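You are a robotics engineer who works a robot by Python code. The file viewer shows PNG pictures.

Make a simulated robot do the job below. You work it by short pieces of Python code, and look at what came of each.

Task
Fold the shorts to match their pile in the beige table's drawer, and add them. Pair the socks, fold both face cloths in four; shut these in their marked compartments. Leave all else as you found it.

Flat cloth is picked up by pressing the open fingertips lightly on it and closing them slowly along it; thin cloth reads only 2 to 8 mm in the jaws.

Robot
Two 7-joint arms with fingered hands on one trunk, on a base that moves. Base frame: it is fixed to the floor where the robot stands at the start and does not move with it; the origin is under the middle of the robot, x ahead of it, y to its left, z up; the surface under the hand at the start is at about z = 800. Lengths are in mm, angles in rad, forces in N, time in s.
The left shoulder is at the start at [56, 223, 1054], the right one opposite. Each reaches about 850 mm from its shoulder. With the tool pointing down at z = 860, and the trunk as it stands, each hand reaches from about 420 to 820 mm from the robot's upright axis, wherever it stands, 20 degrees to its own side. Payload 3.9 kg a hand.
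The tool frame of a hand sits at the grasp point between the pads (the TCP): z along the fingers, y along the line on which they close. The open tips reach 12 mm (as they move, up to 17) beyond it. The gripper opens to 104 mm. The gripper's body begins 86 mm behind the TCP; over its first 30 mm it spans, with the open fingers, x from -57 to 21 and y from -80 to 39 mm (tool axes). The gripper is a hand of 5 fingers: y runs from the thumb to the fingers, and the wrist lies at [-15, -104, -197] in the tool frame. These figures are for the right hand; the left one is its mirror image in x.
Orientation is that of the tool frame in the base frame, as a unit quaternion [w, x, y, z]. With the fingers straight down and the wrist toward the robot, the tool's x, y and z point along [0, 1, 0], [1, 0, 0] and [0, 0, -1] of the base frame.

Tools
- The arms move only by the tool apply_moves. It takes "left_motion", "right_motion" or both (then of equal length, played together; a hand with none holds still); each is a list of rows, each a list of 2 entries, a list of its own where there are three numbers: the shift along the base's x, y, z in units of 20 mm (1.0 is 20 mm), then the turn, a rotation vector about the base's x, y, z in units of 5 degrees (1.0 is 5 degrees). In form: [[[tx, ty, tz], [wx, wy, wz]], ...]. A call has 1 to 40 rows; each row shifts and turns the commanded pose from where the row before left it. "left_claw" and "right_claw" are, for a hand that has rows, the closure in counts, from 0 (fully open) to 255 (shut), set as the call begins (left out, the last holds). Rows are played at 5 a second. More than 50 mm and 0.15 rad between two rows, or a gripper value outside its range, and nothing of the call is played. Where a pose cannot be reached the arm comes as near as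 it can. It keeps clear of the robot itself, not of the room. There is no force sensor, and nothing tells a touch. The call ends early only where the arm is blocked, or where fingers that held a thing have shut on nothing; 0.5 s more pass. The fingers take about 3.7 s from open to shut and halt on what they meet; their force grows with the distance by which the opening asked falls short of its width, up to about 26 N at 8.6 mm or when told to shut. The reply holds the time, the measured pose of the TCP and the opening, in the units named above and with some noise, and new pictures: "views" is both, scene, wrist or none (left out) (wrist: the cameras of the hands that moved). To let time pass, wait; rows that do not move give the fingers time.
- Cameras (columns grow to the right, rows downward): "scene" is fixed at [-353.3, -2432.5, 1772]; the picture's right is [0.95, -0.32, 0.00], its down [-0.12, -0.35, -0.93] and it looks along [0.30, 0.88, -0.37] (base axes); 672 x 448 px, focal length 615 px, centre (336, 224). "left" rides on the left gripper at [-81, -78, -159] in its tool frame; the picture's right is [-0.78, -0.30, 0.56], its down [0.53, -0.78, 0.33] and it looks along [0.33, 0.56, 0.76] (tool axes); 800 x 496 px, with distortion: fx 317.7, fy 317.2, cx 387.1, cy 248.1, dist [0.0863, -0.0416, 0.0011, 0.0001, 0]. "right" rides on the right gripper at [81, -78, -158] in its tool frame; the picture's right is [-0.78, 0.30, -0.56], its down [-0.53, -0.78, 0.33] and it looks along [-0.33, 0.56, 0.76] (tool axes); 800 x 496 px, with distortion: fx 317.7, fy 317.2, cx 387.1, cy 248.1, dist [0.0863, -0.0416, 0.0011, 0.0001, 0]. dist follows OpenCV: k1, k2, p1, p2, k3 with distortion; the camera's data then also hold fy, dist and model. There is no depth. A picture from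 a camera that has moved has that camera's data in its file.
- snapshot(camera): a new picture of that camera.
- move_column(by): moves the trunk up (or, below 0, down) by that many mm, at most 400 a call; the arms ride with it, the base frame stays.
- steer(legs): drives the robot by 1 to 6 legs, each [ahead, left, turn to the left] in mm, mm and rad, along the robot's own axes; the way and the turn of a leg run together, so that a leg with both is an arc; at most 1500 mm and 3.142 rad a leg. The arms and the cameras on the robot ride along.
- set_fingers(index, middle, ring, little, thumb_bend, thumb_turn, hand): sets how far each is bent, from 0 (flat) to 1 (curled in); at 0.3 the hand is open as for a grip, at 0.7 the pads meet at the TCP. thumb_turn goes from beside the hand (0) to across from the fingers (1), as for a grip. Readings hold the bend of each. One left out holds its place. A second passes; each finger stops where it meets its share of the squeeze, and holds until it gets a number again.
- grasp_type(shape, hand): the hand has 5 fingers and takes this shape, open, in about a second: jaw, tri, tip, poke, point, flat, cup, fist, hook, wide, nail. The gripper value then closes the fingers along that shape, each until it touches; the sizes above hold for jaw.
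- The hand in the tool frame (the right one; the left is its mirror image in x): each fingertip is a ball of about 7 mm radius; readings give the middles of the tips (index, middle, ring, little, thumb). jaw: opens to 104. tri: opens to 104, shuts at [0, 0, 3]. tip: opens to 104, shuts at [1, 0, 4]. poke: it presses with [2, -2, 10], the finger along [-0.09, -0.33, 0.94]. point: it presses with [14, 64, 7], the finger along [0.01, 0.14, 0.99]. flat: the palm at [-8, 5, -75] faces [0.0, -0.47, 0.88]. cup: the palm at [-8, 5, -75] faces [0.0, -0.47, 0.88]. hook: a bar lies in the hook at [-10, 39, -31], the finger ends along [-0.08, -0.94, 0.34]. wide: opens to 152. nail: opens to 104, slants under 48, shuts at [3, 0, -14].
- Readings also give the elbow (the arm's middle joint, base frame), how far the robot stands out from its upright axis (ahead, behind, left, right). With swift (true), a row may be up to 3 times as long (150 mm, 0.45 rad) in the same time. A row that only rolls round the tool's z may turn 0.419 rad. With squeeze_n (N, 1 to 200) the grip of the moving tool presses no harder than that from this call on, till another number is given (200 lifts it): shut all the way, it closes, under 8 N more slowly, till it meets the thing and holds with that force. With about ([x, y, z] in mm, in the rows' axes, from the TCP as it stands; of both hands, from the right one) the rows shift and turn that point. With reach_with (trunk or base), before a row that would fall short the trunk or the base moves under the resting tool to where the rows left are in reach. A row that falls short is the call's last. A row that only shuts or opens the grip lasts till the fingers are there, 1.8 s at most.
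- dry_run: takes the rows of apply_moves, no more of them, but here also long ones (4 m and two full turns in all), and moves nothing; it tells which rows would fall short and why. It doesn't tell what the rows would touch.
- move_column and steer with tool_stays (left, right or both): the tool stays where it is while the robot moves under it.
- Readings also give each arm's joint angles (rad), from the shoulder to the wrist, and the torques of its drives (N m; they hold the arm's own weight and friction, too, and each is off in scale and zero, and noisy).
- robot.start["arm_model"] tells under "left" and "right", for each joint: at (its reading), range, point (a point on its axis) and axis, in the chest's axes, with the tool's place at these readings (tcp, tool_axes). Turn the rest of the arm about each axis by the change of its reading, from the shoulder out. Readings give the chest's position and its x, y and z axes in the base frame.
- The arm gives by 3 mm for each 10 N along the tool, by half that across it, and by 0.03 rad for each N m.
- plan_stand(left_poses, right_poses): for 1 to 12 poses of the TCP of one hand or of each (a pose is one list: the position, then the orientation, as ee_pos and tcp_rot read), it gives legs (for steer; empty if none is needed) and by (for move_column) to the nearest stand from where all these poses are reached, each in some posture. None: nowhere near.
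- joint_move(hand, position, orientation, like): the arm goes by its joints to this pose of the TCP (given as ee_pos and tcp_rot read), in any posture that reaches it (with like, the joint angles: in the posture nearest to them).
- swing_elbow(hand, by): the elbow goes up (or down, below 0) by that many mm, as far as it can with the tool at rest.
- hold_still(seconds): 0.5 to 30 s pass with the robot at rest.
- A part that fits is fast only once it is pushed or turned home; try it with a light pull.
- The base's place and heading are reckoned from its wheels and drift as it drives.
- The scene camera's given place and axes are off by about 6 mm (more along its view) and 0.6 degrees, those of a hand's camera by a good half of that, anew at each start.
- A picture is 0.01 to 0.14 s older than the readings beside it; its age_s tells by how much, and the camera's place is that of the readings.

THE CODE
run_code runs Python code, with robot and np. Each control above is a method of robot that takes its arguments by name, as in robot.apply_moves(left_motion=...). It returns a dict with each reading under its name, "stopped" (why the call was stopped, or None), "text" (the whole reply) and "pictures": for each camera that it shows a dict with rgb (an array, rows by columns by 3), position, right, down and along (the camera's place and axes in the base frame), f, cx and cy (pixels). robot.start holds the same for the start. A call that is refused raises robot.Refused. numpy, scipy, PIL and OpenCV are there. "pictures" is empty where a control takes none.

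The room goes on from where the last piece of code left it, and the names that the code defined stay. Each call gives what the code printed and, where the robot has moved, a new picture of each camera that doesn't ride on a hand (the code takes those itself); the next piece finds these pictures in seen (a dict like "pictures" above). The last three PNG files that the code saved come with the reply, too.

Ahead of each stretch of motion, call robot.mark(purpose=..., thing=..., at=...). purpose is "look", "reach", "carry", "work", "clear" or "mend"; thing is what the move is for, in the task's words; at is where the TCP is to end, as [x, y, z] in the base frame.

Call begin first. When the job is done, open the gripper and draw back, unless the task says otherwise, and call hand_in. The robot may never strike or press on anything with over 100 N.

Request:
begin()

```text
The code runs in /workdir/runs/start0.
time: 0.0
left_ee_pos: [563.1, -71.1, 893.6]
left_tcp_rot: [-0.001, 0.707, 0.707, 0.0]
left_width: 103.7
left_shape: jaw
left_bend: [0.3, 0.3, 0.3, 0.3, 0.3, 0.97]
left_fingertips: [[-5.6, 57.7, 2.8], [11.3, 58.2, 3.8], [28.8, 60.3, 0.0], [43.5, 57.2, -19.6], [0.4, -58.8, 1.8]]
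left_joint angles: [1.546, 0.059, -1.213, 1.497, 0.712, -1.709, 1.215]
left_joint torques: [24.04, 1.0, 7.7, 2.68, -0.54, -0.03, 0.37]
left_elbow: [380.0, 224.0, 1000.0]
right_ee_pos: [349.1, -383.4, 821.5]
right_tcp_rot: [-0.002, 0.706, 0.708, 0.001]
right_width: 103.7
right_shape: jaw
right_bend: [0.3, 0.3, 0.3, 0.3, 0.3, 0.97]
right_fingertips: [[5.7, 57.7, 3.0], [-10.6, 58.6, 4.4], [-27.5, 59.1, 0.2], [-43.3, 56.9, -18.8], [0.2, -58.8, 2.2]]
right_joint angles: [0.29, 2.169, -0.675, 2.431, 0.674, -0.412, 1.41]
right_joint torques: [7.48, 11.07, 3.33, 0.49, -0.38, 0.1, 0.08]
right_elbow: [50.0, -501.0, 1229.0]
trunk travel left (down, up): [-178.0, 213.0]
robot x, y, heading: [-0.4, -0.0, 0.001]
stands out: [640.0, 420.0, 290.0, 580.0]
chest position: [18.3, -2.2, 1060.2]
chest axes: [[0.9866, 0.0003, -0.163], [0.0, 1.0, 0.0021], [0.163, -0.002, 0.9866]]
at 0 s; pictures: scene
```

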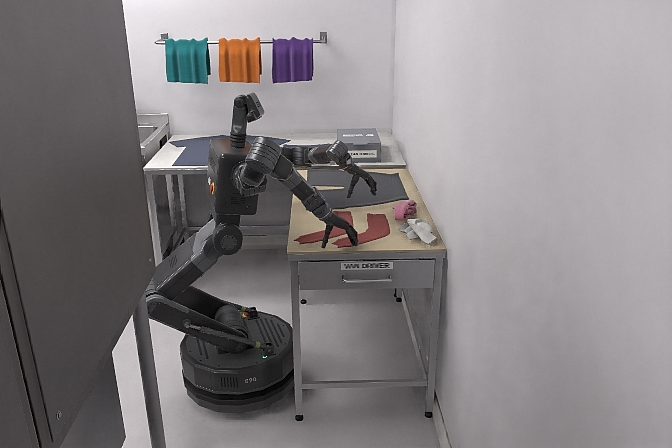

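```python
from PIL import Image
import json
print(robot.start.keys())
print(robot.start['text'] if 'text' in robot.start else '')
print(json.dumps(robot.start['arm_model'],default=str)[:3000])
def save(p,name,scale=1,crop=None):
    im=Image.fromarray(np.asarray(p['rgb']).astype(np.uint8))
    if crop: im=im.crop(crop)
    if scale!=1: im=im.resize((int(im.width*scale),int(im.height*scale)),Image.LANCZOS)
    im.save(name)
L=robot.snapshot(camera='left'); R=robot.snapshot(camera='right'); S=robot.snapshot(camera='scene')
print(L.keys()); 
L0=L['pictures']['left'];R0=R['pictures']['right'];S0=S['pictures']['scene']
for p in (L0,R0,S0): print({k:v for k,v in p.items() if k!='rgb'})
save(L0,'l.png',1.5);save(R0,'r.png',1.5);save(S0,'s.png',4,(240,110,480,310))
```

```text
dict_keys(['stopped', 'text', 'time', 'left_ee_pos', 'left_tcp_rot', 'left_width', 'left_shape', 'left_bend', 'left_fingertips', 'left_joint angles', 'left_joint torques', 'left_elbow', 'right_ee_pos', 'right_tcp_rot', 'right_width', 'right_shape', 'right_bend', 'right_fingertips', 'right_joint angles', 'right_joint torques', 'right_elbow', 'trunk travel left (down, up)', 'robot x, y, heading', 'stands out', 'chest position', 'chest axes', 'pictures', 'arm_model'])
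time: 0.0
left_ee_pos: [563.1, -71.1, 893.6]
left_tcp_rot: [-0.001, 0.707, 0.707, 0.0]
left_width: 103.7
left_shape: jaw
left_bend: [0.3, 0.3, 0.3, 0.3, 0.3, 0.97]
left_fingertips: [[-5.6, 57.7, 2.8], [11.3, 58.2, 3.8], [28.8, 60.3, 0.0], [43.5, 57.2, -19.6], [0.4, -58.8, 1.8]]
left_joint angles: [1.546, 0.059, -1.213, 1.497, 0.712, -1.709, 1.215]
left_joint torques: [24.04, 1.0, 7.7, 2.68, -0.54, -0.03, 0.37]
left_elbow: [380.0, 224.0, 1000.0]
right_ee_pos: [349.1, -383.4, 821.5]
right_tcp_rot: [-0.002, 0.706, 0.708, 0.001]
right_width: 103.7
right_shape: jaw
right_bend: [0.3, 0.3, 0.3, 0.3, 0.3, 0.97]
right_fingertips: [[5.7, 57.7, 3.0], [-10.6, 58.6, 4.4], [-27.5, 59.1, 0.2], [-43.3, 56.9, -18.8], [0.2, -58.8, 2.2]]
right_joint angles: [0.29, 2.169, -0.675, 2.431, 0.674, -0.412, 1.41]
right_joint torques: [7.48, 11.07, 3.33, 0.49, -0.38, 0.1, 0.08]
right_elbow: [50.0, -501.0, 1229.0]
trunk travel left (down, up): [-178.0, 213.0]
robot x, y, heading: [-0.4, -0.0, 0.001]
stands out: [640.0, 420.0, 290.0, 580.0]
chest position: [18.3, -2.2, 1060.2]
chest axes: [[0.9866, 0.0003, -0.163], [0.0, 1.0, 0.0021], [0.163, -0.002, 0.9866]]
{"left": {"at": [1.54636, 0.06021, -1.21353, 1.49679, 0.7114, -1.7092, 1.2151], "range": [[-1.15192, 2.96706], [-0.40143, 2.56563], [-2.56563, 2.56563], [0.03491, 2.51327], [-2.86234, 2.86234], [-2.00713, 2.00713], [-3.00197, 3.00197]], "point": [[38.6, 155.7, 0.1], [38.6, 225.2, 0.0], [136.7, 231.1, -2.3], [366.9, 226.1, -0.6], [400.0, 138.9, 32.0], [428.3, -51.8, 103.5], [468.1, -52.0, 65.5]], "axis": [[-0.0003, -1.0, 0.002], [0.0232, 0.002, 0.9997], [-0.9979, -0.0597, 0.0233], [-0.0009, -0.351, -0.9364], [-0.1377, 0.9275, -0.3475], [-0.6474, -0.3498, -0.6772], [-0.7235, 0.0026, 0.6903]], "slides": [false, false, false, false, false, false, false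], "tcp": [563.4, -67.4, -74.1], "tool_axes": [[0.0007, 1.0, -0.003], [0.9867, -0.0002, 0.1623], [0.1623, -0.0031, -0.9867]]}, "right": {"at": [0.2899, 2.1691, -0.67527, 2.43072, 0.67422, -0.4119, 1.40988], "range": [[-1.15192, 2.96706], [-0.40143, 2.56563], [-2.56563, 2.56563], [0.03491, 2.51327], [-2.86234, 2.86234], [-2.00713, 2.00713], [-3.00197, 3.00197]], "point": [[38.5, -151.4, 0.8], [38.5, -220.9, 0.9], [22.6, -302.0, 54.1], [3.4, -498.3, 172.8], [83.3, -476.1, 119.0], [228.7, -394.9, -1.5], [268.5, -394.9, -39.5]], "axis": [[-0.0003, -1.0, 0.002], [-0.9579, -0.0003, -0.2871], [-0.162, -0.8252, 0.5412], [0.4138, 0.4411, 0.7964], [0.7072, 0.3951, -0.5863], [0.6811, -0.1586, 0.7148], [0.7239, -0.0002, -0.6899]], "slides": [false, false, false, false, false, false, false], "tcp": [363.9, -380.0, -179.1], "tool_axes": [[-0.0009, 1.0, -0.0013], [0.9866, 0.0011, 0.163], [0.163, -0.0012, -0.9866]]}}
dict_keys(['stopped', 'text', 'taken', 'pictures'])
{'position': array([ 484.7, -152. , 1052.9]), 'right': array([-0.2986, -0.7755, -0.5563]), 'down': array([-0.777 ,  0.536 , -0.3303]), 'along': array([ 0.5543,  0.3336, -0.7626]), 'f': 317.7, 'cx': 387.1, 'cy': 248.1, 'fy': 317.2, 'dist': array([ 0.0863, -0.0416,  0.0011,  0.0001,  0.    ]), 'model': 'radial', 'age_s': 0.019}
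{'position': array([ 270.6, -302.8,  981.3]), 'right': array([ 0.2971, -0.7774,  0.5544]), 'down': array([-0.7775, -0.534 , -0.3323]), 'along': array([ 0.5544, -0.3323, -0.7631]), 'f': 317.7, 'cx': 387.1, 'cy': 248.1, 'fy': 317.2, 'dist': array([ 0.0863, -0.0416,  0.0011,  0.0001,  0.    ]), 'model': 'radial', 'age_s': 0.031}
{'position': array([ -353.3, -2432.5,  1772. ]), 'right': array([ 0.9478, -0.3188,  0.    ]), 'down': array([-0.1193, -0.3547, -0.9274]), 'along': array([ 0.2956,  0.879 , -0.3742]), 'f': 615.4, 'cx': 336.0, 'cy': 224.0, 'age_s': 0.013}
at 0 s; pictures: l.png, r.png, s.png
```

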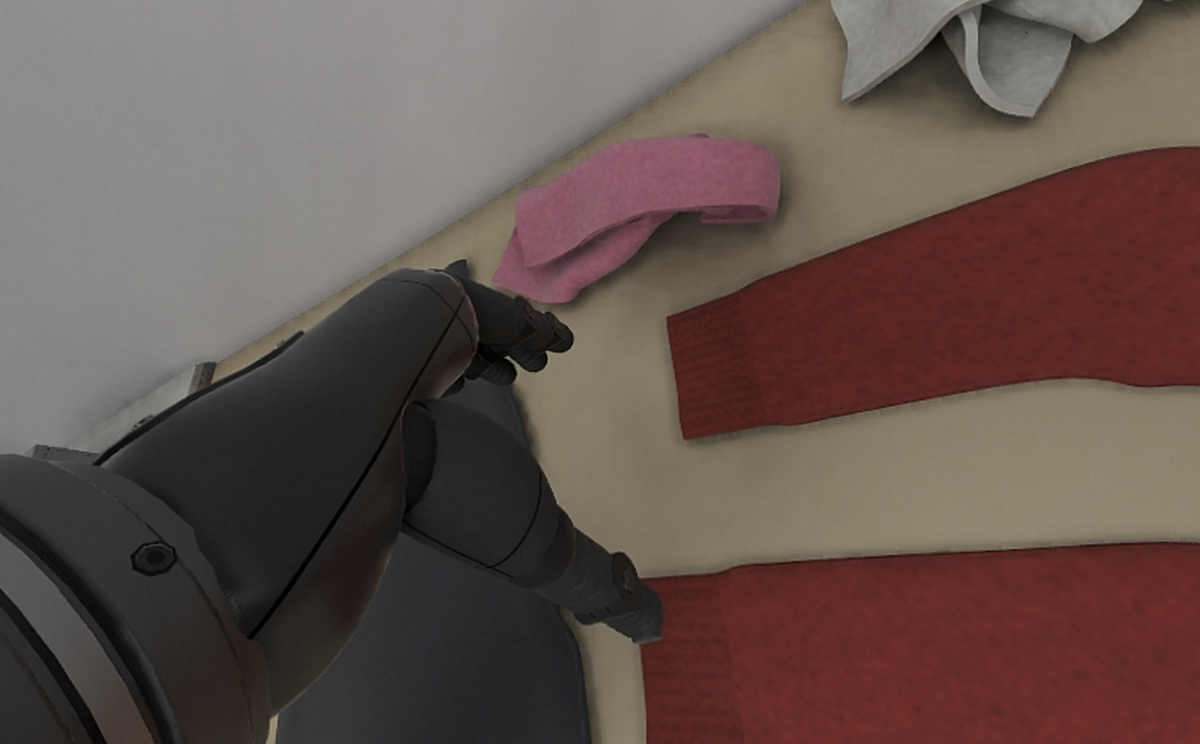

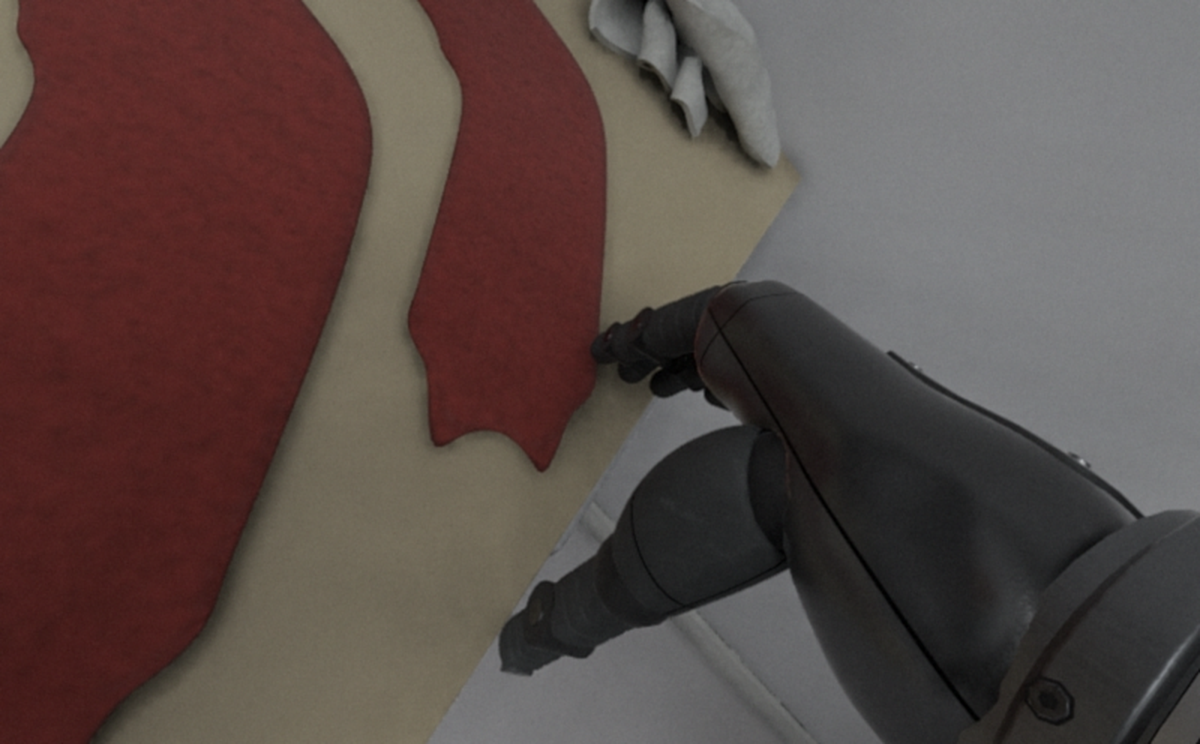

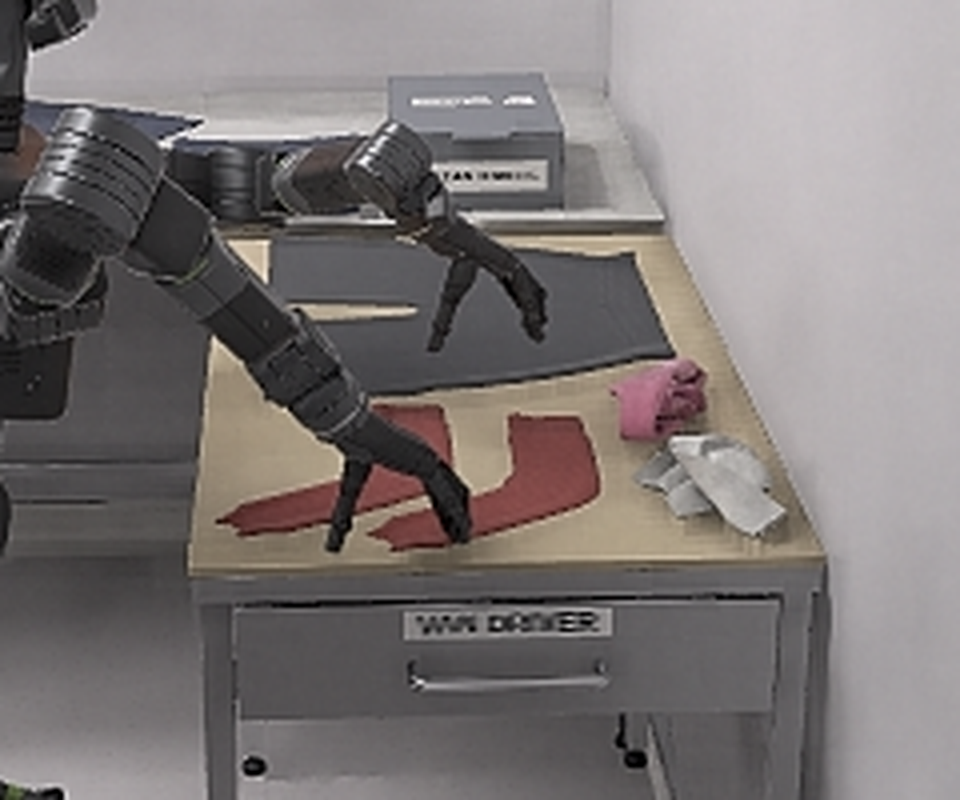

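```python
import cv2
from scipy.spatial.transform import Rotation as Rot
def snap(c,n=1):
    ps=[robot.snapshot(camera=c)['pictures'][c] for i in range(n)]
    p=dict(ps[-1]); p['rgb']=np.mean([q['rgb'].astype(float) for q in ps],0).round().astype(np.uint8); return p
def Kd(p):
    K=np.array([[p['f'],0,p['cx']],[0,p.get('fy',p['f']),p['cy']],[0,0,1.]]); d=np.array(p.get('dist',np.zeros(5)),float); return K,d
def Rc(p):
    M=np.array([p['right'],p['down'],p['along']],float); u,s,vt=np.linalg.svd(M); return u@vt
def ray(p,u,v):
    K,d=Kd(p); x=cv2.undistortPoints(np.array([[[u,v]]],float),K,d)[0,0]
    r=Rc(p).T@np.array([x[0],x[1],1]); return r/np.linalg.norm(r)
def hit(p,u,v,z=800,ax=2):
    r=ray(p,u,v); o=np.array(p['position'],float); return o+r*(z-o[ax])/r[ax]
def proj(p,P):
    P=np.atleast_2d(np.array(P,float)); K,d=Kd(p); c=(P-np.array(p['position']))@Rc(p).T
    x=c[:,0]/c[:,2];y=c[:,1]/c[:,2]; r2=x*x+y*y; k1,k2,p1,p2,k3=d
    f=1+k1*r2+k2*r2**2+k3*r2**3
    xd=x*f+2*p1*x*y+p2*(r2+2*x*x); yd=y*f+p1*(r2+2*y*y)+2*p2*x*y
    o=np.stack([K[0,0]*xd+K[0,2],K[1,1]*yd+K[1,2]],1)
    o[(c[:,2]<=1)|((r2>2.6)&(k1!=0))]=-1e4
    return o
def tri(obs):
    A=np.zeros((3,3));b=np.zeros(3)
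    for p,u,v in obs:
        r=ray(p,u,v);M=np.eye(3)-np.outer(r,r);A+=M;b+=M@np.array(p['position'])
    X=np.linalg.solve(A,b); return X,[ (proj(p,X)[0]-[u,v]).round(1) for p,u,v in obs]
def top(p,name=None,x=(200,900),y=(-550,650),z=800,s=1.0,grid=50,gain=1.0):
    # top view: image up = +x, image right = -y
    xs=np.arange(x[1],x[0],-1/s); ys=np.arange(y[1],y[0],-1/s)
    X,Y=np.meshgrid(xs,ys,indexing='ij'); uv=proj(p,np.stack([X.ravel(),Y.ravel(),np.full(X.size,z)],1)).astype(np.float32)
    im=cv2.remap(np.asarray(p['rgb']),uv[:,0].reshape(X.shape),uv[:,1].reshape(X.shape),cv2.INTER_CUBIC)
    im=np.clip(im.astype(float)*gain,0,255).astype(np.uint8)
    if grid:
        ov=im.copy()
        for gx in range(int(np.ceil(x[0]/grid))*grid,int(x[1]),grid):
            r=int((x[1]-gx)*s); cv2.line(ov,(0,r),(im.shape[1],r),(0,255,255),1)
        for gy in range(int(np.ceil(y[0]/grid))*grid,int(y[1]),grid):
            c=int((y[1]-gy)*s); cv2.line(ov,(c,0),(c,im.shape[0]),(0,255,255),1)
        im=cv2.addWeighted(im,0.8,ov,0.2,0)
        for gx in range(int(np.ceil(x[0]/grid))*grid,int(x[1]),grid):
            cv2.putText(im,str(gx),(2,int((x[1]-gx)*s)+4),0,0.4,(255,255,0),1)
        for gy in range(int(np.ceil(y[0]/grid))*grid,int(y[1]),grid):
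            cv2.putText(im,str(gy),(int((y[1]-gy)*s)-14,12),0,0.4,(255,255,0),1)
    if name: Image.fromarray(im).save(name)
    return im
S0=snap('scene',12)
top(S0,'ts.png',x=(100,950),y=(-600,800))
save(S0,'s.png',2.2)
top(R0,'tr.png',x=(100,950),y=(-600,400))
for n,(u,v) in dict(fl=(287.5,252.5),fr=(446.5,249),bl=(295,170),br=(406,168)).items(): print(n,hit(S0,u,v))
```

```text
fl [ 148.59928307 -364.11974523  800.        ]
fr [ 734.55308361 -527.25636143  800.        ]
bl [453.11120849 658.95002277 800.        ]
br [1036.1774351   502.10469265  800.        ]
at 0 s; pictures: ts.png, s.png, tr.png
```

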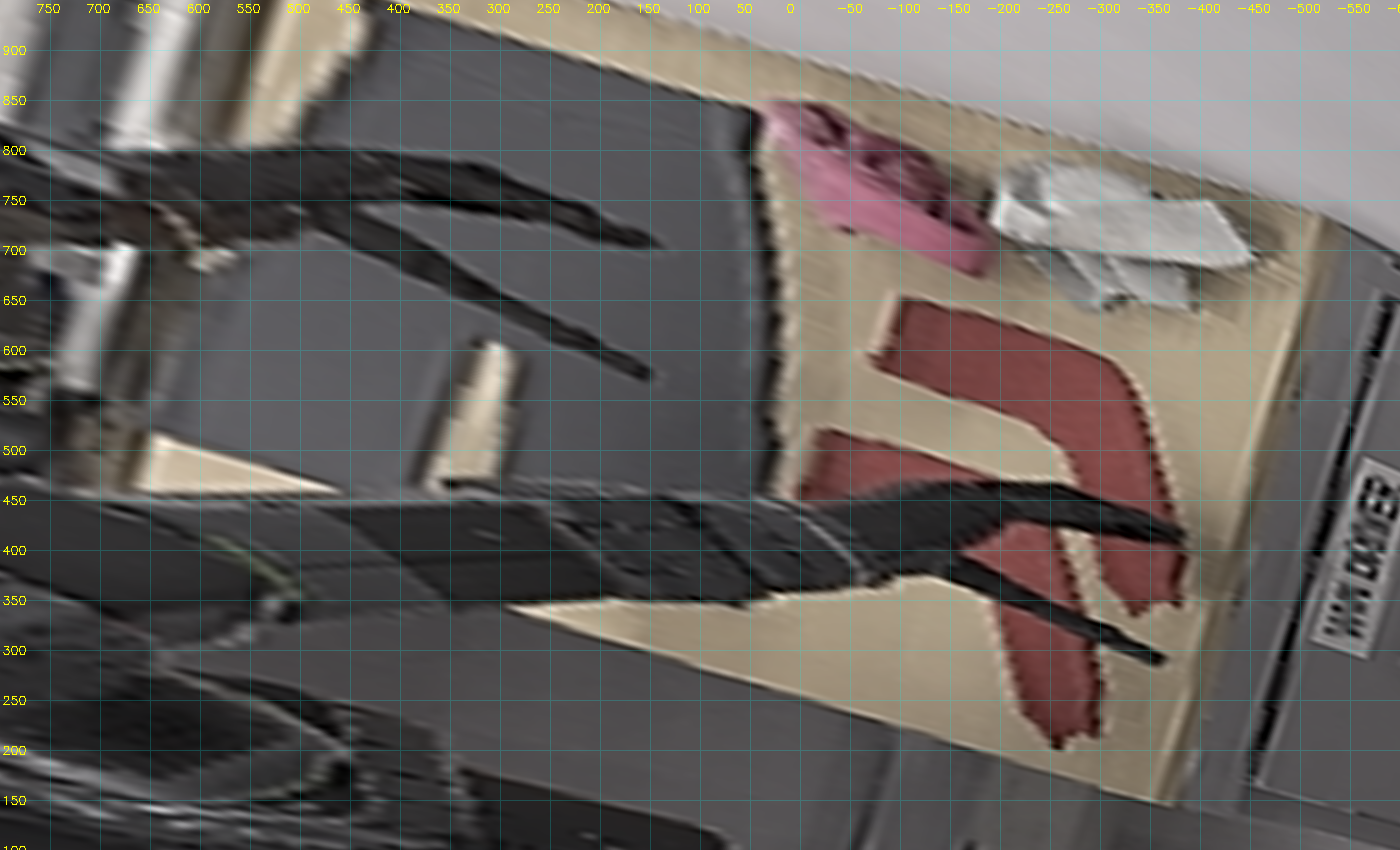

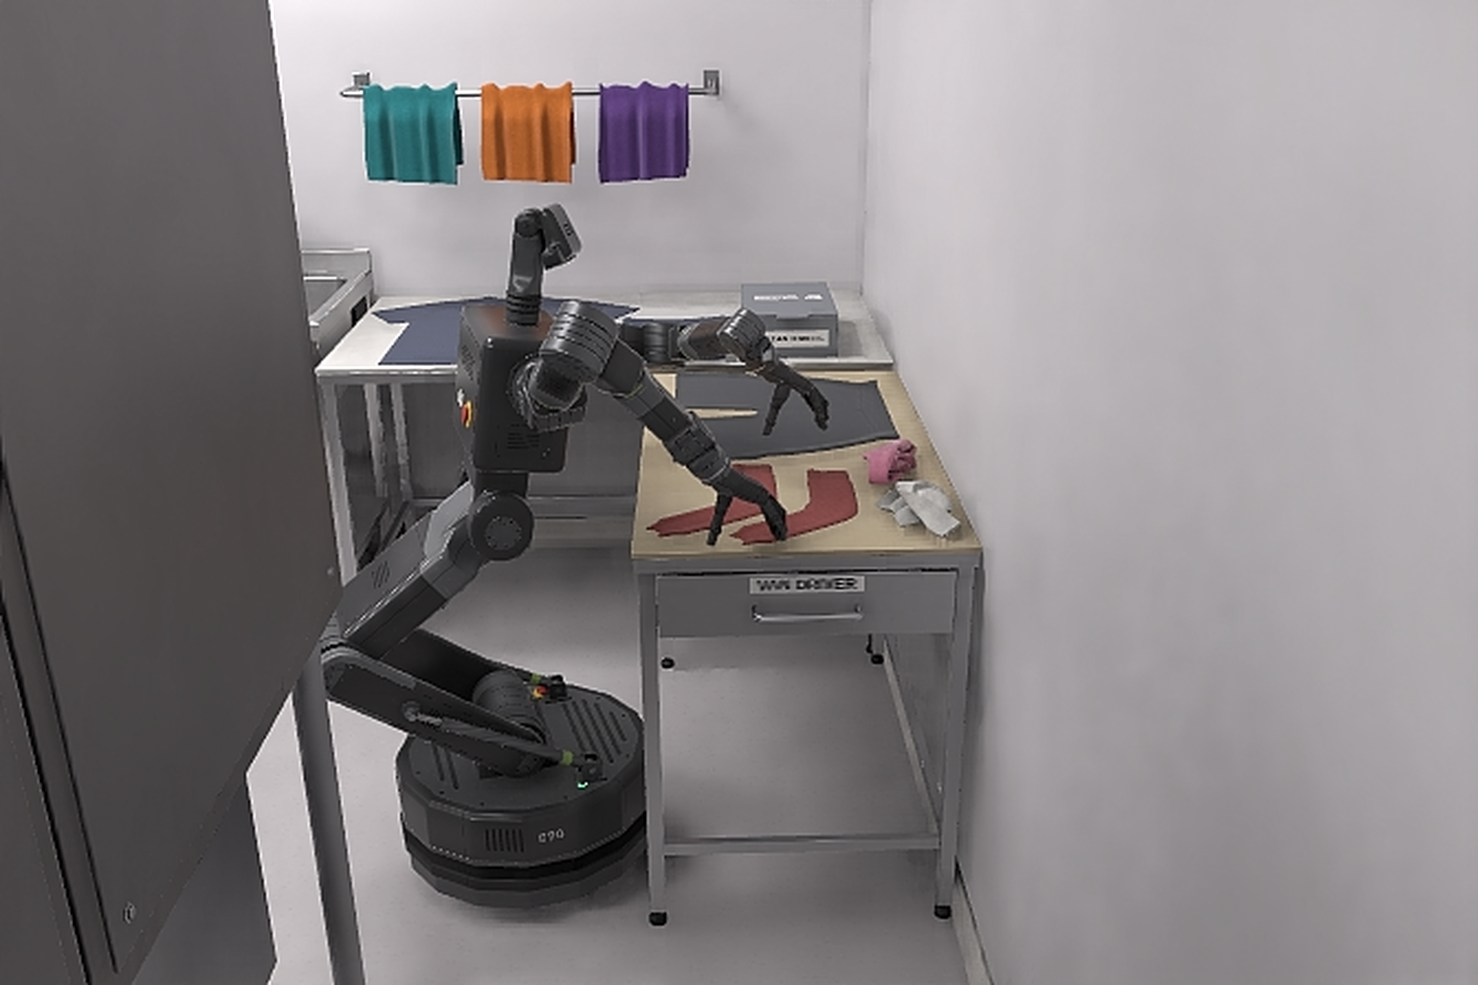

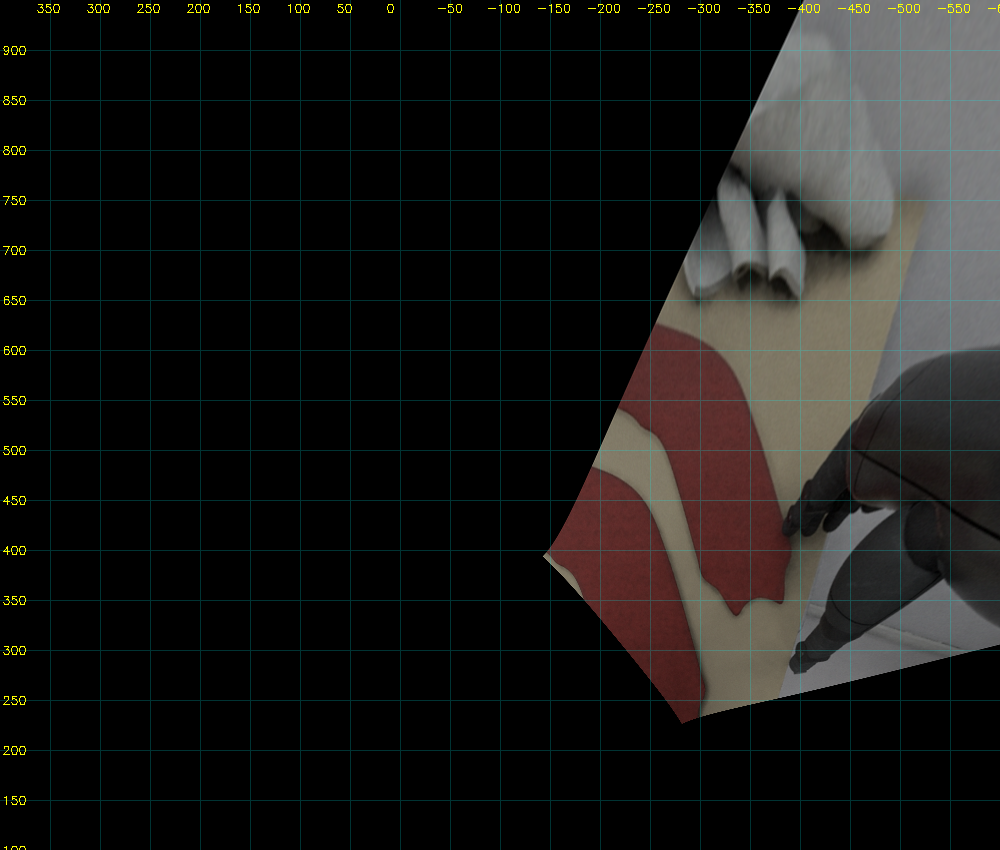

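```python
g=dict(S0); g['rgb']=(255*(S0['rgb']/255.)**0.6).astype(np.uint8)
save(g,'a.png',3,(0,100,300,448))
save(S0,'b.png',7,(280,230,460,310))
save(S0,'c.png',6,(280,115,450,260))
```

```text
at 0 s; pictures: a.png, b.png, c.png
```

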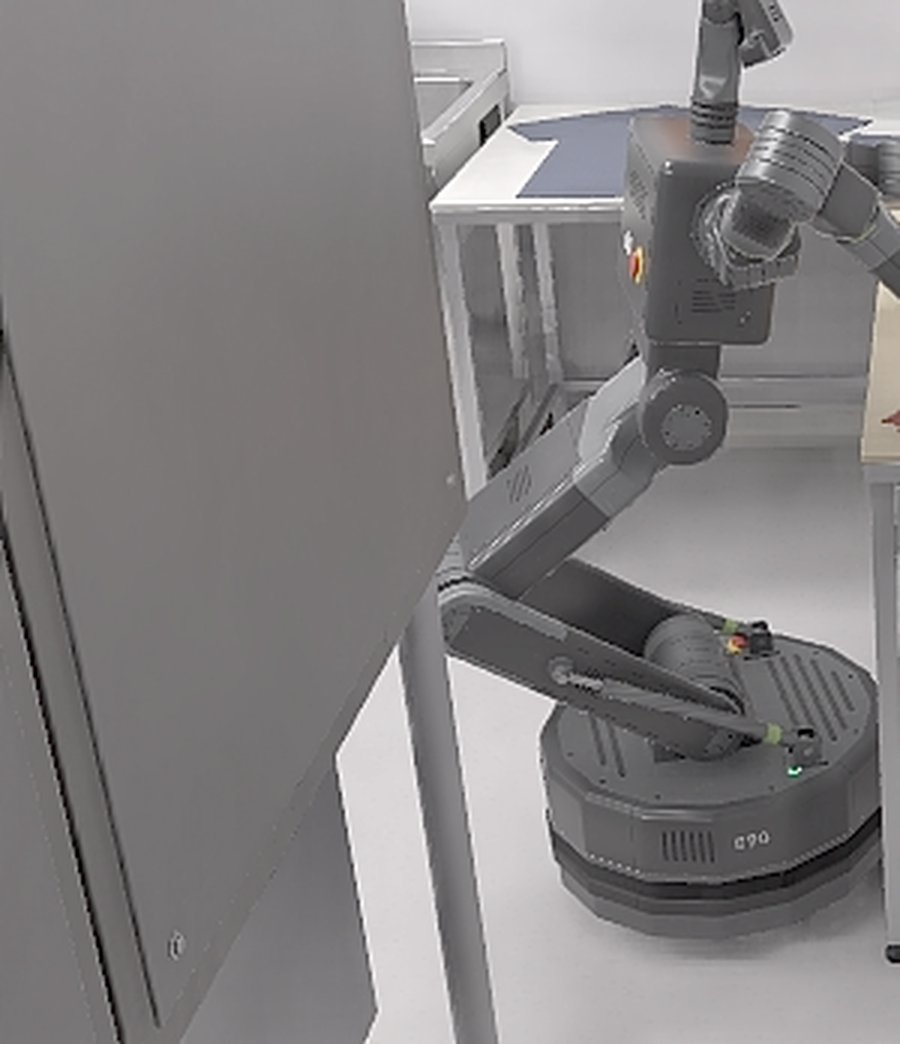

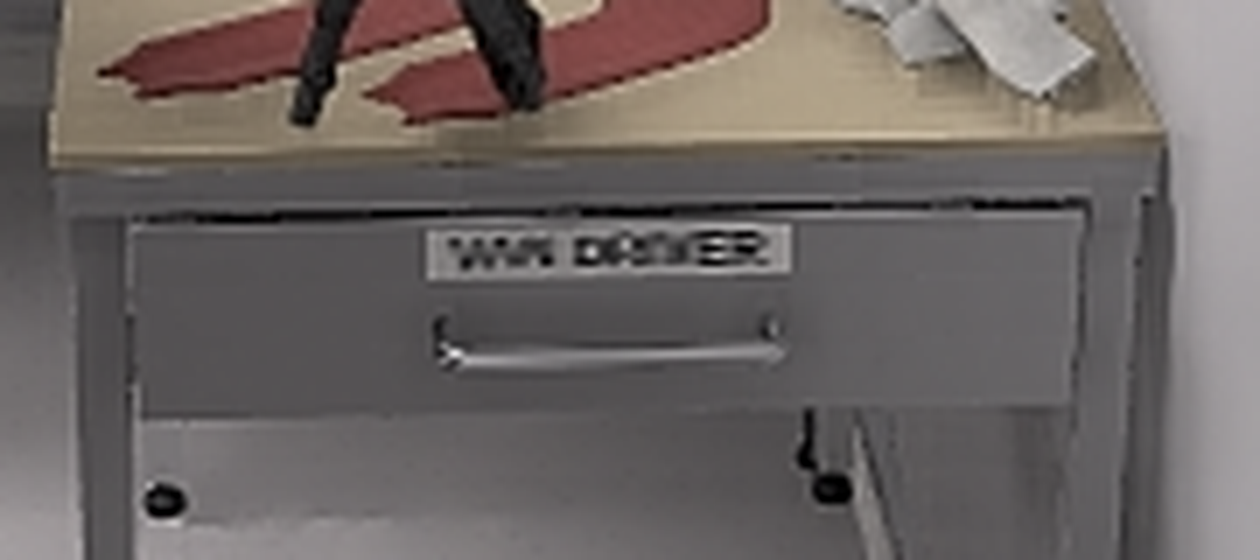

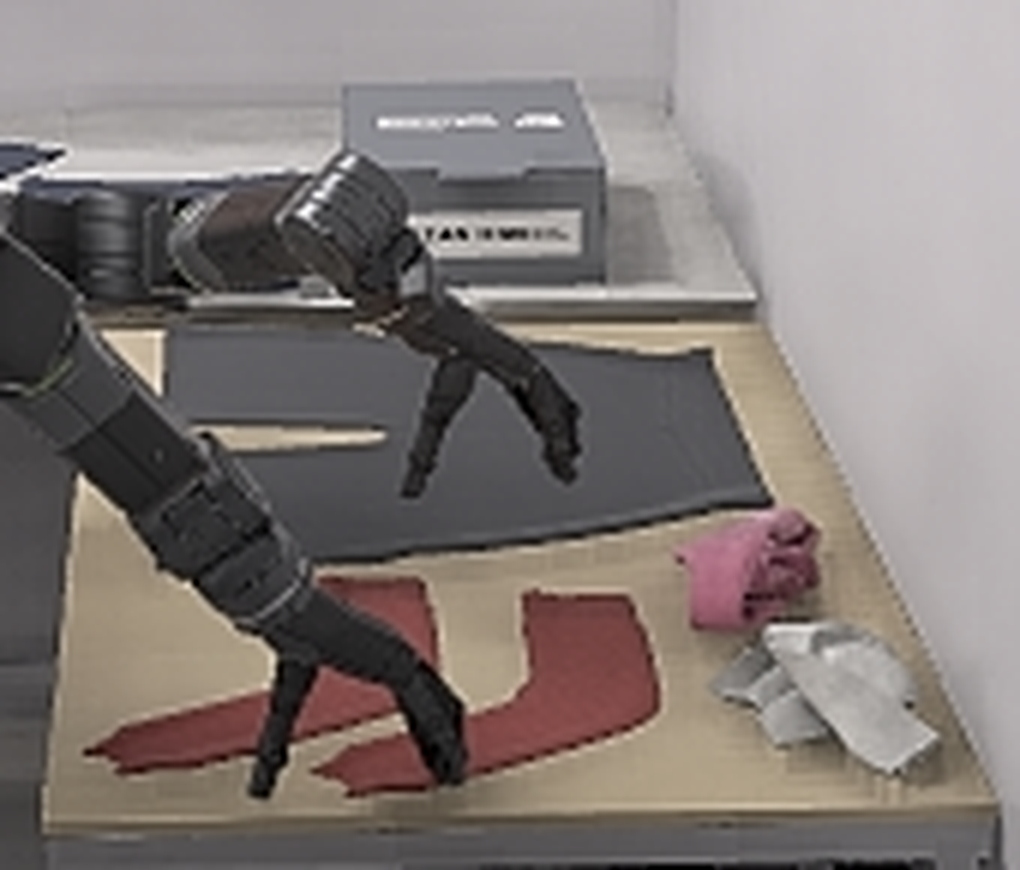

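```python
e1=[hit(R0,u/1.5,v/1.5) for u,v in [(430,740),(560,545),(660,400),(740,275),(797,178)]]
e2=[hit(L0,u/1.5,v/1.5) for u,v in [(808,0),(620,122),(420,243),(220,360)]]
print(np.round(e1));print(np.round(e2))
d=e1[-1]-e1[0];print(np.degrees(np.arctan2(d[1],d[0]))); d=e2[-1]-e2[0];print(np.degrees(np.arctan2(d[1],d[0]))-90)
TH=np.radians(-16.2); TO=np.array([150.,-352.,0])
RT=Rot.from_euler('z',TH).as_matrix()
def toT(P): return (np.array(P,float)-TO)@RT
def toB(P): return np.array(P,float)@RT.T+TO
def camT(p):
    q=dict(p); q['position']=toT(p['position'])
    for k in ('right','down','along'): q[k]=np.array(p[k])@RT
    return q
print(toT(e1).round(),toT(e2).round())
ST=camT(S0)
for n,(u,v) in dict(fl=(287.3,251),fr=(446.5,248.5),bl=(295,170),br=(406,168.5)).items(): print(n,hit(ST,u,v).round())
for n,(u,v) in dict(tl=(132,222),tr=(1083,212),bl=(140,418),br=(1070,405),p1=(440,325),p2=(770,325)).items(): print(n,hit(ST,280+u/7,230+v/7,12,1).round())
for n,(u,v) in dict(h1=(448,355),h2=(778,352)).items(): print(n,hit(ST,280+u/7,230+v/7,-22,1).round())
for n,(u,v) in dict(footL=(299,419),footR=(428.5,416),footBL=(303.5,302),footBR=(399,300)).items(): print(n,hit(ST,u,v,5).round())
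print('robot',toT([0,0,0]), 'cam',ST['position'])
for (u,v) in [(152,448),(166,448),(133,315),(147,300),(125,438),(112,350),(155,270),(53,440)]:
    r=ray(ST,u,v); print(u,v,r.round(3),hit(ST,u,v,0).round())
```

```text
[[ 253. -379.  800.]
 [ 323. -401.  800.]
 [ 417. -432.  800.]
 [ 557. -473.  800.]
 [ 740. -521.  800.]]
[[ 814. -292.  800.]
 [ 854. -154.  800.]
 [ 930.   80.  800.]
 [1062.  495.  800.]]
-16.345489375794862
-17.486671371128992
[[106.   3. 800.]
 [180.   1. 800.]
 [279.  -2. 800.]
 [424.  -3. 800.]
 [613.   2. 800.]] [[ 621.  243.  800.]
 [ 621.  386.  800.]
 [ 629.  632.  800.]
 [ 640. 1068.  800.]]
fl [  1.   2. 800.]
fr [611.  -1. 800.]
bl [   9. 1055.  800.]
br [ 611. 1058.  800.]
tl [ 43.  12. 749.]
tr [571.  12. 745.]
bl [ 45.  12. 627.]
br [571.  12. 624.]
p1 [214.  12. 682.]
p2 [399.  12. 678.]
h1 [216. -22. 681.]
h2 [399. -22. 679.]
footL [27.  6.  5.]
footR [587.   2.   5.]
footBL [  39. 1029.    5.]
footBR [ 600. 1029.    5.]
robot [-242.24892218  296.17471145    0.        ] cam [   97.12518411 -2138.30723672  1772.        ]
152 448 [-0.24   0.726 -0.644] [-565. -139.    0.]
166 448 [-0.221  0.729 -0.647] [-508. -142.    0.]
133 315 [-0.276  0.832 -0.481] [-919.  929.    0.]
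147 300 [-0.256  0.848 -0.464] [-882. 1100.   -0.]
125 438 [-0.278  0.729 -0.626] [-690.  -76.    0.]
112 350 [-0.303  0.798 -0.52 ] [-934.  580.    0.]
155 270 [-0.245  0.872 -0.424] [-927. 1501.    0.]
53 440 [-0.369  0.705 -0.606] [-982.  -76.    0.]
at 0 s; pictures: none, as the robot has not moved
```

```python
from scipy.optimize import least_squares
def q2R(q): return Rot.from_quat([q[1],q[2],q[3],q[0]]).as_matrix()
def R2q(M): q=Rot.from_matrix(M).as_quat(); return [float(q[3]),float(q[0]),float(q[1]),float(q[2])]
R_DOWN=np.array([[0,1,0],[1,0,0],[0,0,-1.]])
def ori(yaw=0,pitch=0,roll=0):
    # in table frame. yaw: heading of tool y (0 = toward wall); pitch>0: fingers point forward (wrist lower/back); roll about heading axis
    return Rot.from_euler('z',yaw,degrees=True).as_matrix()@Rot.from_euler('x',roll,degrees=True).as_matrix()@Rot.from_euler('y',-pitch,degrees=True).as_matrix()@R_DOWN
last=robot.start
cmd={}
def meas(h,r=None):
    r=r or last
    return toT(r[h+'_ee_pos']), RT.T@q2R(r[h+'_tcp_rot'])
def sync(hs=('left','right')):
    for h in hs: cmd[h]=meas(h)
sync()
def ypr(M):
    e=Rot.from_matrix(M@R_DOWN.T).as_euler('ZXY',degrees=True); return np.array([e[0],-e[2],e[1]]).round(1)
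def base():
    x,y,hd=last['robot x, y, heading']; p=toT([x,y,0]); return np.array([p[0],p[1],np.degrees(hd-TH)]).round(1)
def status():
    print('t',last['time'],'stopped',last['stopped'],'base',base(),'trunk',last['trunk travel left (down, up)'])
    for h in ('left','right'):
        p,M=meas(h); print(h,p.round(1),ypr(M),'err',(p-cmd[h][0]).round(1),'w',last[h+'_width'],last[h+'_shape'],'elb',toT(last[h+'_elbow']).round(),'q',np.round(last[h+'_joint angles'],2))
from scipy.interpolate import PchipInterpolator
def path(h,wps,n=None,v=40,w=7.5,ease=True,smooth=True):
    # wps: list of (pos, R or None); returns list of poses after each row
    P=[cmd[h][0]];Ms=[cmd[h][1]]
    for wp in wps:
        p,M=wp
        P.append(np.array(p,float) if p is not None else P[-1]); Ms.append(M if M is not None else Ms[-1])
    P=np.array(P)
    seg=[max(np.linalg.norm(P[i+1]-P[i])/v, np.degrees(Rot.from_matrix(Ms[i+1]@Ms[i].T).magnitude())/w,1e-3) for i in range(len(P)-1)]
    s=np.r_[0,np.cumsum(seg)]
    if n is None: n=int(np.ceil(s[-1]*1.0+ (1.5 if ease else 0)))
    n=max(n,1)
    wt=np.ones(n)
    if ease and n>=4: wt[0]=0.55; wt[-1]=0.35; wt[-2]=0.75
    t=np.cumsum(wt)/wt.sum()*s[-1]
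    f=PchipInterpolator(s,P) if (smooth and len(P)>2) else (lambda x: np.array([np.interp(x,s,P[:,k]) for k in range(3)]))
    out=[]
    for x in t:
        i=min(np.searchsorted(s,x,side='right')-1,len(seg)-1); u=min((x-s[i])/seg[i],1)
        out.append((np.array(f(min(x,s[-1]))), Rot.from_rotvec(u*Rot.from_matrix(Ms[i+1]@Ms[i].T).as_rotvec()).as_matrix()@Ms[i]))
    return out
def rows(h,poses):
    p0,M0=cmd[h]; o=[]
    for p,M in poses:
        o.append([[float(x) for x in RT@(p-p0)/20],[float(x) for x in RT@Rot.from_matrix(M@M0.T).as_rotvec()/np.radians(5)]]); p0,M0=p,M
    return o
def okrows(r): return all(np.linalg.norm(a)*20<=49.5 and np.linalg.norm(b)*np.radians(5)<=0.148 for a,b in r)
def plan(L=None,R=None,n=None,**k):
    d={h:w for h,w in (('left',L),('right',R)) if w is not None}
    if n is None: n=max(len(path(h,w,**k)) for h,w in d.items())
    while True:
        ps={h:path(h,w,n=n,**k) for h,w in d.items()}
        if all(okrows(rows(h,p)) for h,p in ps.items()): return ps
        n+=1
def dry(ps):
    n=len(next(iter(ps.values()))); idx=sorted(set(np.linspace(0,n-1,min(n,40)).round().astype(int)))
    r=robot.dry_run(**{h+'_motion':rows(h,[p[i] for i in idx]) for h,p in ps.items()}); print(r['text'])
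def play(ps,lc=None,rc=None,quiet=False,**kw):
    global last
    n=len(next(iter(ps.values())))
    for i in range(0,n,40):
        a={h+'_motion':rows(h,p[i:i+40]) for h,p in ps.items()}
        if lc is not None and i==0: a['left_claw']=int(lc)
        if rc is not None and i==0: a['right_claw']=int(rc)
        last=robot.apply_moves(**a,**kw)
        for h,p in ps.items(): cmd[h]=p[i:i+40][-1]
        if last['stopped']:
            print('STOPPED',last['text'][:600]); sync(ps.keys()); status(); return False
    if not quiet: status()
    return True
def go(L=None,R=None,lc=None,rc=None,n=None,v=40,w=7.5,ease=True,smooth=True,quiet=False,**kw):
    return play(plan(L,R,n=n,v=v,w=w,ease=ease,smooth=smooth),lc,rc,quiet,**kw)
def mark(purpose,thing,at): robot.mark(purpose=purpose,thing=thing,at=[float(x) for x in toB(at)])
def cam(c,n=1): return camT(snap(c,n))
def drive(a,b,hd,via=(),**kw):
    global last
    cur=base().astype(float); legs=[]
    for tgt in list(via)+[(a,b,hd)]:
        d=np.array(tgt[:2])-cur[:2]; th=np.radians(tgt[2]-cur[2]); loc=Rot.from_euler('z',-np.radians(cur[2])).apply([d[0],d[1],0])[:2]
        if abs(th)>1e-4:
            V=np.array([[np.sin(th),-(1-np.cos(th))],[1-np.cos(th),np.sin(th)]])/th; loc=np.linalg.solve(V,loc)
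        legs.append([float(loc[0]),float(loc[1]),float(th)]); cur=np.array(tgt,float)
    last=robot.steer(legs=legs,**kw); sync(); status()
    if last['stopped']: print(last['text'][:500])
status()
def pose7(p,M): return [float(x) for x in toB(p)]+R2q(RT@M)
print(robot.plan_stand(right_poses=[pose7([260,-22,680],ori(90,30)),pose7([260,-400,680],ori(90,30))])['text'])
dry(plan(R=[([150,-130,950],ori(-85,10))]))
```

```text
t 0.0 stopped None base [-242.6  296.1   16.3] trunk [-178.0, 213.0]
left [318.3 385.  893.6] [16.2 -0.1  0.1] err [0. 0. 0.] w 103.7 jaw elb [  60.  617. 1000.] q [ 1.55  0.06 -1.21  1.5   0.71 -1.71  1.22]
right [200.   25.4 821.5] [16.4 -0.1  0.2] err [0. 0. 0.] w 103.7 jaw elb [ -54. -171. 1229.] q [ 0.29  2.17 -0.68  2.43  0.67 -0.41  1.41]
legs: [[-150.0, -375.0, 0.0]]
by: -100.0
right hand would fall short: row 4, 5, 6, 7, 8, 9, 10, 12 (row 4: joint 4 at its end (1 is at the shoulder); short by 14.0 mm and 0.122 rad; another posture of the arm reaches the last pose; with reach_with the robot looks for a place from which the rows are in reach)
right fingertips at the last pose, as now bent (base frame): [[252.0, -575.0, 959.0], [235.0, -573.0, 958.0], [219.0, -569.0, 962.0], [205.0, -561.0, 981.0], [269.0, -461.0, 939.0]]
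at 0 s; pictures: scene
```

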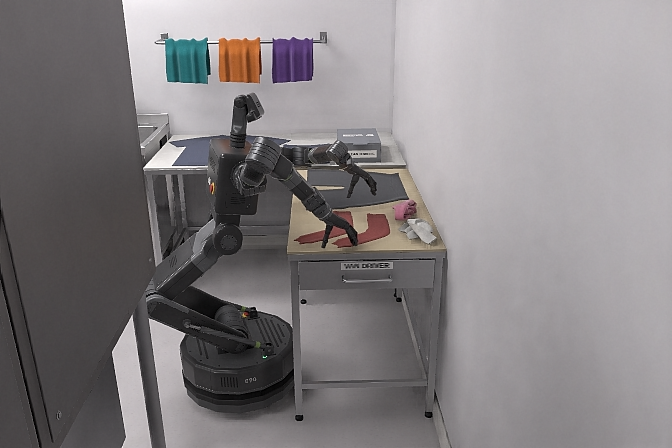

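```python
AM=robot.start['arm_model']
def chestT(r=None):
    r=r or last; return toT(r['chest position']), RT.T@np.array(r['chest axes']).T
def fk(h,q,ch=None,pts=False):
    m=AM[h]; cp,cR=ch or chestT(); M=np.eye(3); t=np.zeros(3); J=[]
    for i in range(7):
        ax=np.array(m['axis'][i]); pt=np.array(m['point'][i]); J.append(cp+cR@(M@pt+t))
        Ri=cv2.Rodrigues(ax/np.linalg.norm(ax)*(q[i]-m['at'][i]))[0]; t=M@(pt-Ri@pt)+t; M=M@Ri
    p=cp+cR@(M@np.array(m['tcp'])+t); Rr=cR@M@np.array(m['tool_axes']).T
    return (p,Rr,np.array(J)) if pts else (p,Rr)
def ik(h,p,M,q0=None,ch=None,reg=0.3):
    rg=np.array(AM[h]['range']); q0=np.clip(np.array(q0 if q0 is not None else last[h+'_joint angles']),rg[:,0]+.031,rg[:,1]-.031)
    def f(q):
        a,b=fk(h,q,ch); return np.r_[a-p,200*cv2.Rodrigues(b@M.T)[0].ravel(),reg*(q-q0)]
    s=least_squares(f,q0,bounds=(rg[:,0]+.03,rg[:,1]-.03),max_nfev=60); return s.x,np.linalg.norm(s.fun[:6])
def chest_at(a,b,hd,dz=0):
    cp,cR=chestT(); b0=base(); Z=Rot.from_euler('z',hd-b0[2],degrees=True).as_matrix()
    return Z@(cp-[b0[0],b0[1],0])+[a,b,dz], Z@cR
def fakecam(h,p,M):
    s=1 if h=='right' else -1
    q=dict(R0); q['position']=p+M@np.array([81*s,-78,-158.5]); 
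    q['right']=M@np.array([-0.7774,0.2971*s,-0.5544*s]); q['down']=M@np.array([-0.534*s,-0.7775,0.3323]); q['along']=M@np.array([-0.3323*s,0.5544,0.7631]); return q
print(fk('right',last['right_joint angles'])[0],fk('left',last['left_joint angles'])[0])
cands=[[-375,-640,0],[-375,-640,900],[-459,-380,0],[-459,-380,900],[-690,-76,0],[-540,-140,0],[-257,-1015,0],[-257,-1015,900]]
for p,o in [([100,-250,900],(-70,0,0)),([100,-250,900],(-85,0,0)),([100,-250,900],(-55,0,-30)),([100,-250,900],(-30,-20,-30)),([100,-250,900],(-70,0,-20)),([100,-250,900],(0,-40,-45))]:
    M=ori(*o); q,e=ik('right',np.array(p,float),M); print(p,o,round(e,1),q.round(2)); print(proj(fakecam('right',np.array(p,float),M),cands).round().tolist())
```

```text
[198.5530762   26.88918856 823.45437456] [316.55288372 385.55267522 895.14435256]
[100, -250, 900] (-70, 0, 0) 0.0 [ 1.12  2.4  -1.22  2.24  1.18 -1.18  1.62]
[[390.0, 380.0], [728.0, 373.0], [362.0, 469.0], [-10000.0, -10000.0], [349.0, 644.0], [328.0, 580.0], [419.0, 291.0], [681.0, 198.0]]
[100, -250, 900] (-85, 0, 0) 0.0 [ 0.87  2.39 -1.11  2.21  1.28 -1.22  1.93]
[[386.0, 335.0], [685.0, 270.0], [377.0, 416.0], [746.0, 461.0], [396.0, 558.0], [367.0, 513.0], [397.0, 246.0], [631.0, 111.0]]
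[100, -250, 900] (-55, 0, -30) 0.0 [ 0.48  2.39 -0.92  2.21  1.21 -1.19  1.48]
[[227.0, 371.0], [521.0, 449.0], [145.0, 459.0], [498.0, 658.0], [-10000.0, -10000.0], [51.0, 568.0], [300.0, 292.0], [533.0, 307.0]]
[100, -250, 900] (-30, -20, -30) 0.0 [ 0.55  2.37 -0.94  2.08  1.46 -1.09  0.89]
[[238.0, 333.0], [484.0, 542.0], [141.0, 382.0], [374.0, 727.0], [-9.0, 505.0], [15.0, 445.0], [329.0, 289.0], [553.0, 398.0]]
[100, -250, 900] (-70, 0, -20) 0.0 [ 0.52  2.39 -0.94  2.15  1.35 -1.19  1.64]
[[295.0, 344.0], [579.0, 368.0], [252.0, 426.0], [585.0, 553.0], [211.0, 589.0], [198.0, 532.0], [340.0, 261.0], [575.0, 225.0]]
[100, -250, 900] (0, -40, -45) 0.0 [ 0.25  2.37 -0.77  2.13  1.34 -1.17  0.73]
[[122.0, 249.0], [312.0, 537.0], [-26.0, 257.0], [-10000.0, -10000.0], [-10000.0, -10000.0], [-10000.0, -10000.0], [247.0, 244.0], [417.0, 421.0]]
at 0 s; pictures: none, as the robot has not moved
```

```python
ps=plan(R=[([200,-40,865],ori(0,0)),([130,-260,920],ori(-72,-10,-8))])
dry(ps)
mark('look','floor beside the drawer',[130,-260,920])
play(ps)
R1=cam('right',3); save(R1,'r.png',1.5)
```

```text
every row is in reach
right fingertips at the last pose, as now bent (base frame): [[207.0, -693.0, 908.0], [190.0, -695.0, 909.0], [174.0, -696.0, 915.0], [162.0, -698.0, 936.0], [201.0, -578.0, 929.0]]
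t 3.4 stopped None base [-242.6  296.1   16.3] trunk [-178.0, 213.0]
left [318.  384.9 893.7] [16.2 -0.2  0.1] err [-0.3 -0.1  0.1] w 103.7 jaw elb [  60.  617. 1001.] q [ 1.54  0.06 -1.22  1.5   0.71 -1.71  1.21]
right [ 130.3 -260.5  919.6] [-71.9  -9.8  -8.1] err [ 0.3 -0.5 -0.4] w 103.7 jaw elb [-155. -161. 1255.] q [ 0.68  2.37 -0.96  1.96  1.61 -1.14  1.42]
at 3 s; pictures: scene, r.png
```

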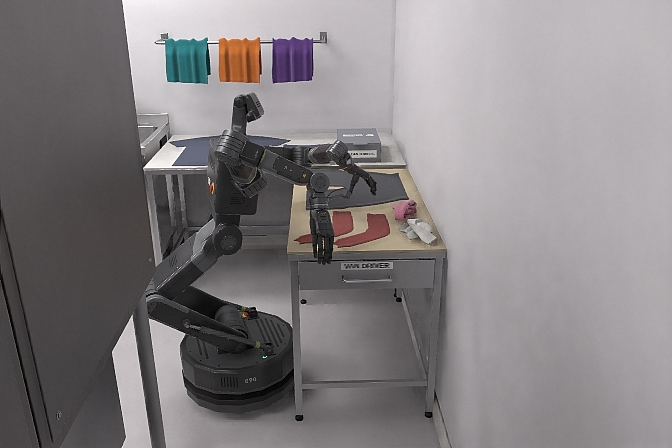

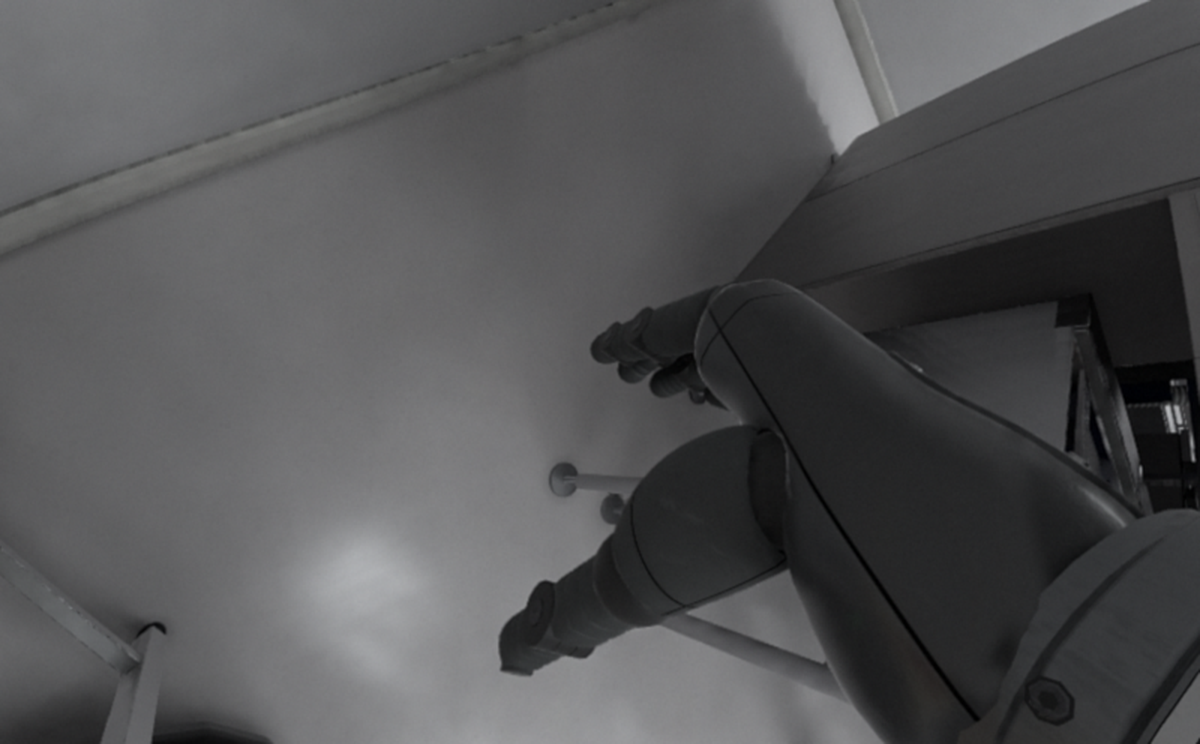

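```python
for n,(u,v) in dict(foot1=(563,480),foot2=(612,508),tableleg=(150,630),cab=(835,157),cab2=(735,280)).items(): print(n,hit(R1,u/1.5,v/1.5,0).round())
for (u,v) in [(670,620),(830,680),(635,487),(1185,195),(1195,400)]:
    print(ray(R1,u/1.5,v/1.5).round(3),R1['position'].round())
g=dict(R1); g['rgb']=(255*(R1['rgb']/255.)**0.6).astype(np.uint8)
top(g,'a.png',x=(-1200,700),y=(-1800,400),z=0,s=0.5,grid=200)
save(g,'b.png',3,(340,100,800,496))
ST1=camT(seen['scene'])
top(ST1,'c.png',x=(-20,640),y=(-20,1080),s=1.2)
```

```text
foot1 [-370. -667.    0.]
foot2 [-550. -734.    0.]
tableleg [31. 41.  0.]
cab [ -383. -2989.     0.]
cab2 [ -391. -1761.     0.]
[-0.701 -0.294 -0.65 ] [ 214. -180. 1077.]
[-0.827 -0.353 -0.437] [ 214. -180. 1077.]
[-0.529 -0.442 -0.724] [ 214. -180. 1077.]
[-0.42  -0.908 -0.002] [ 214. -180. 1077.]
[-0.638 -0.77  -0.028] [ 214. -180. 1077.]
at 3 s; pictures: a.png, b.png, c.png
```

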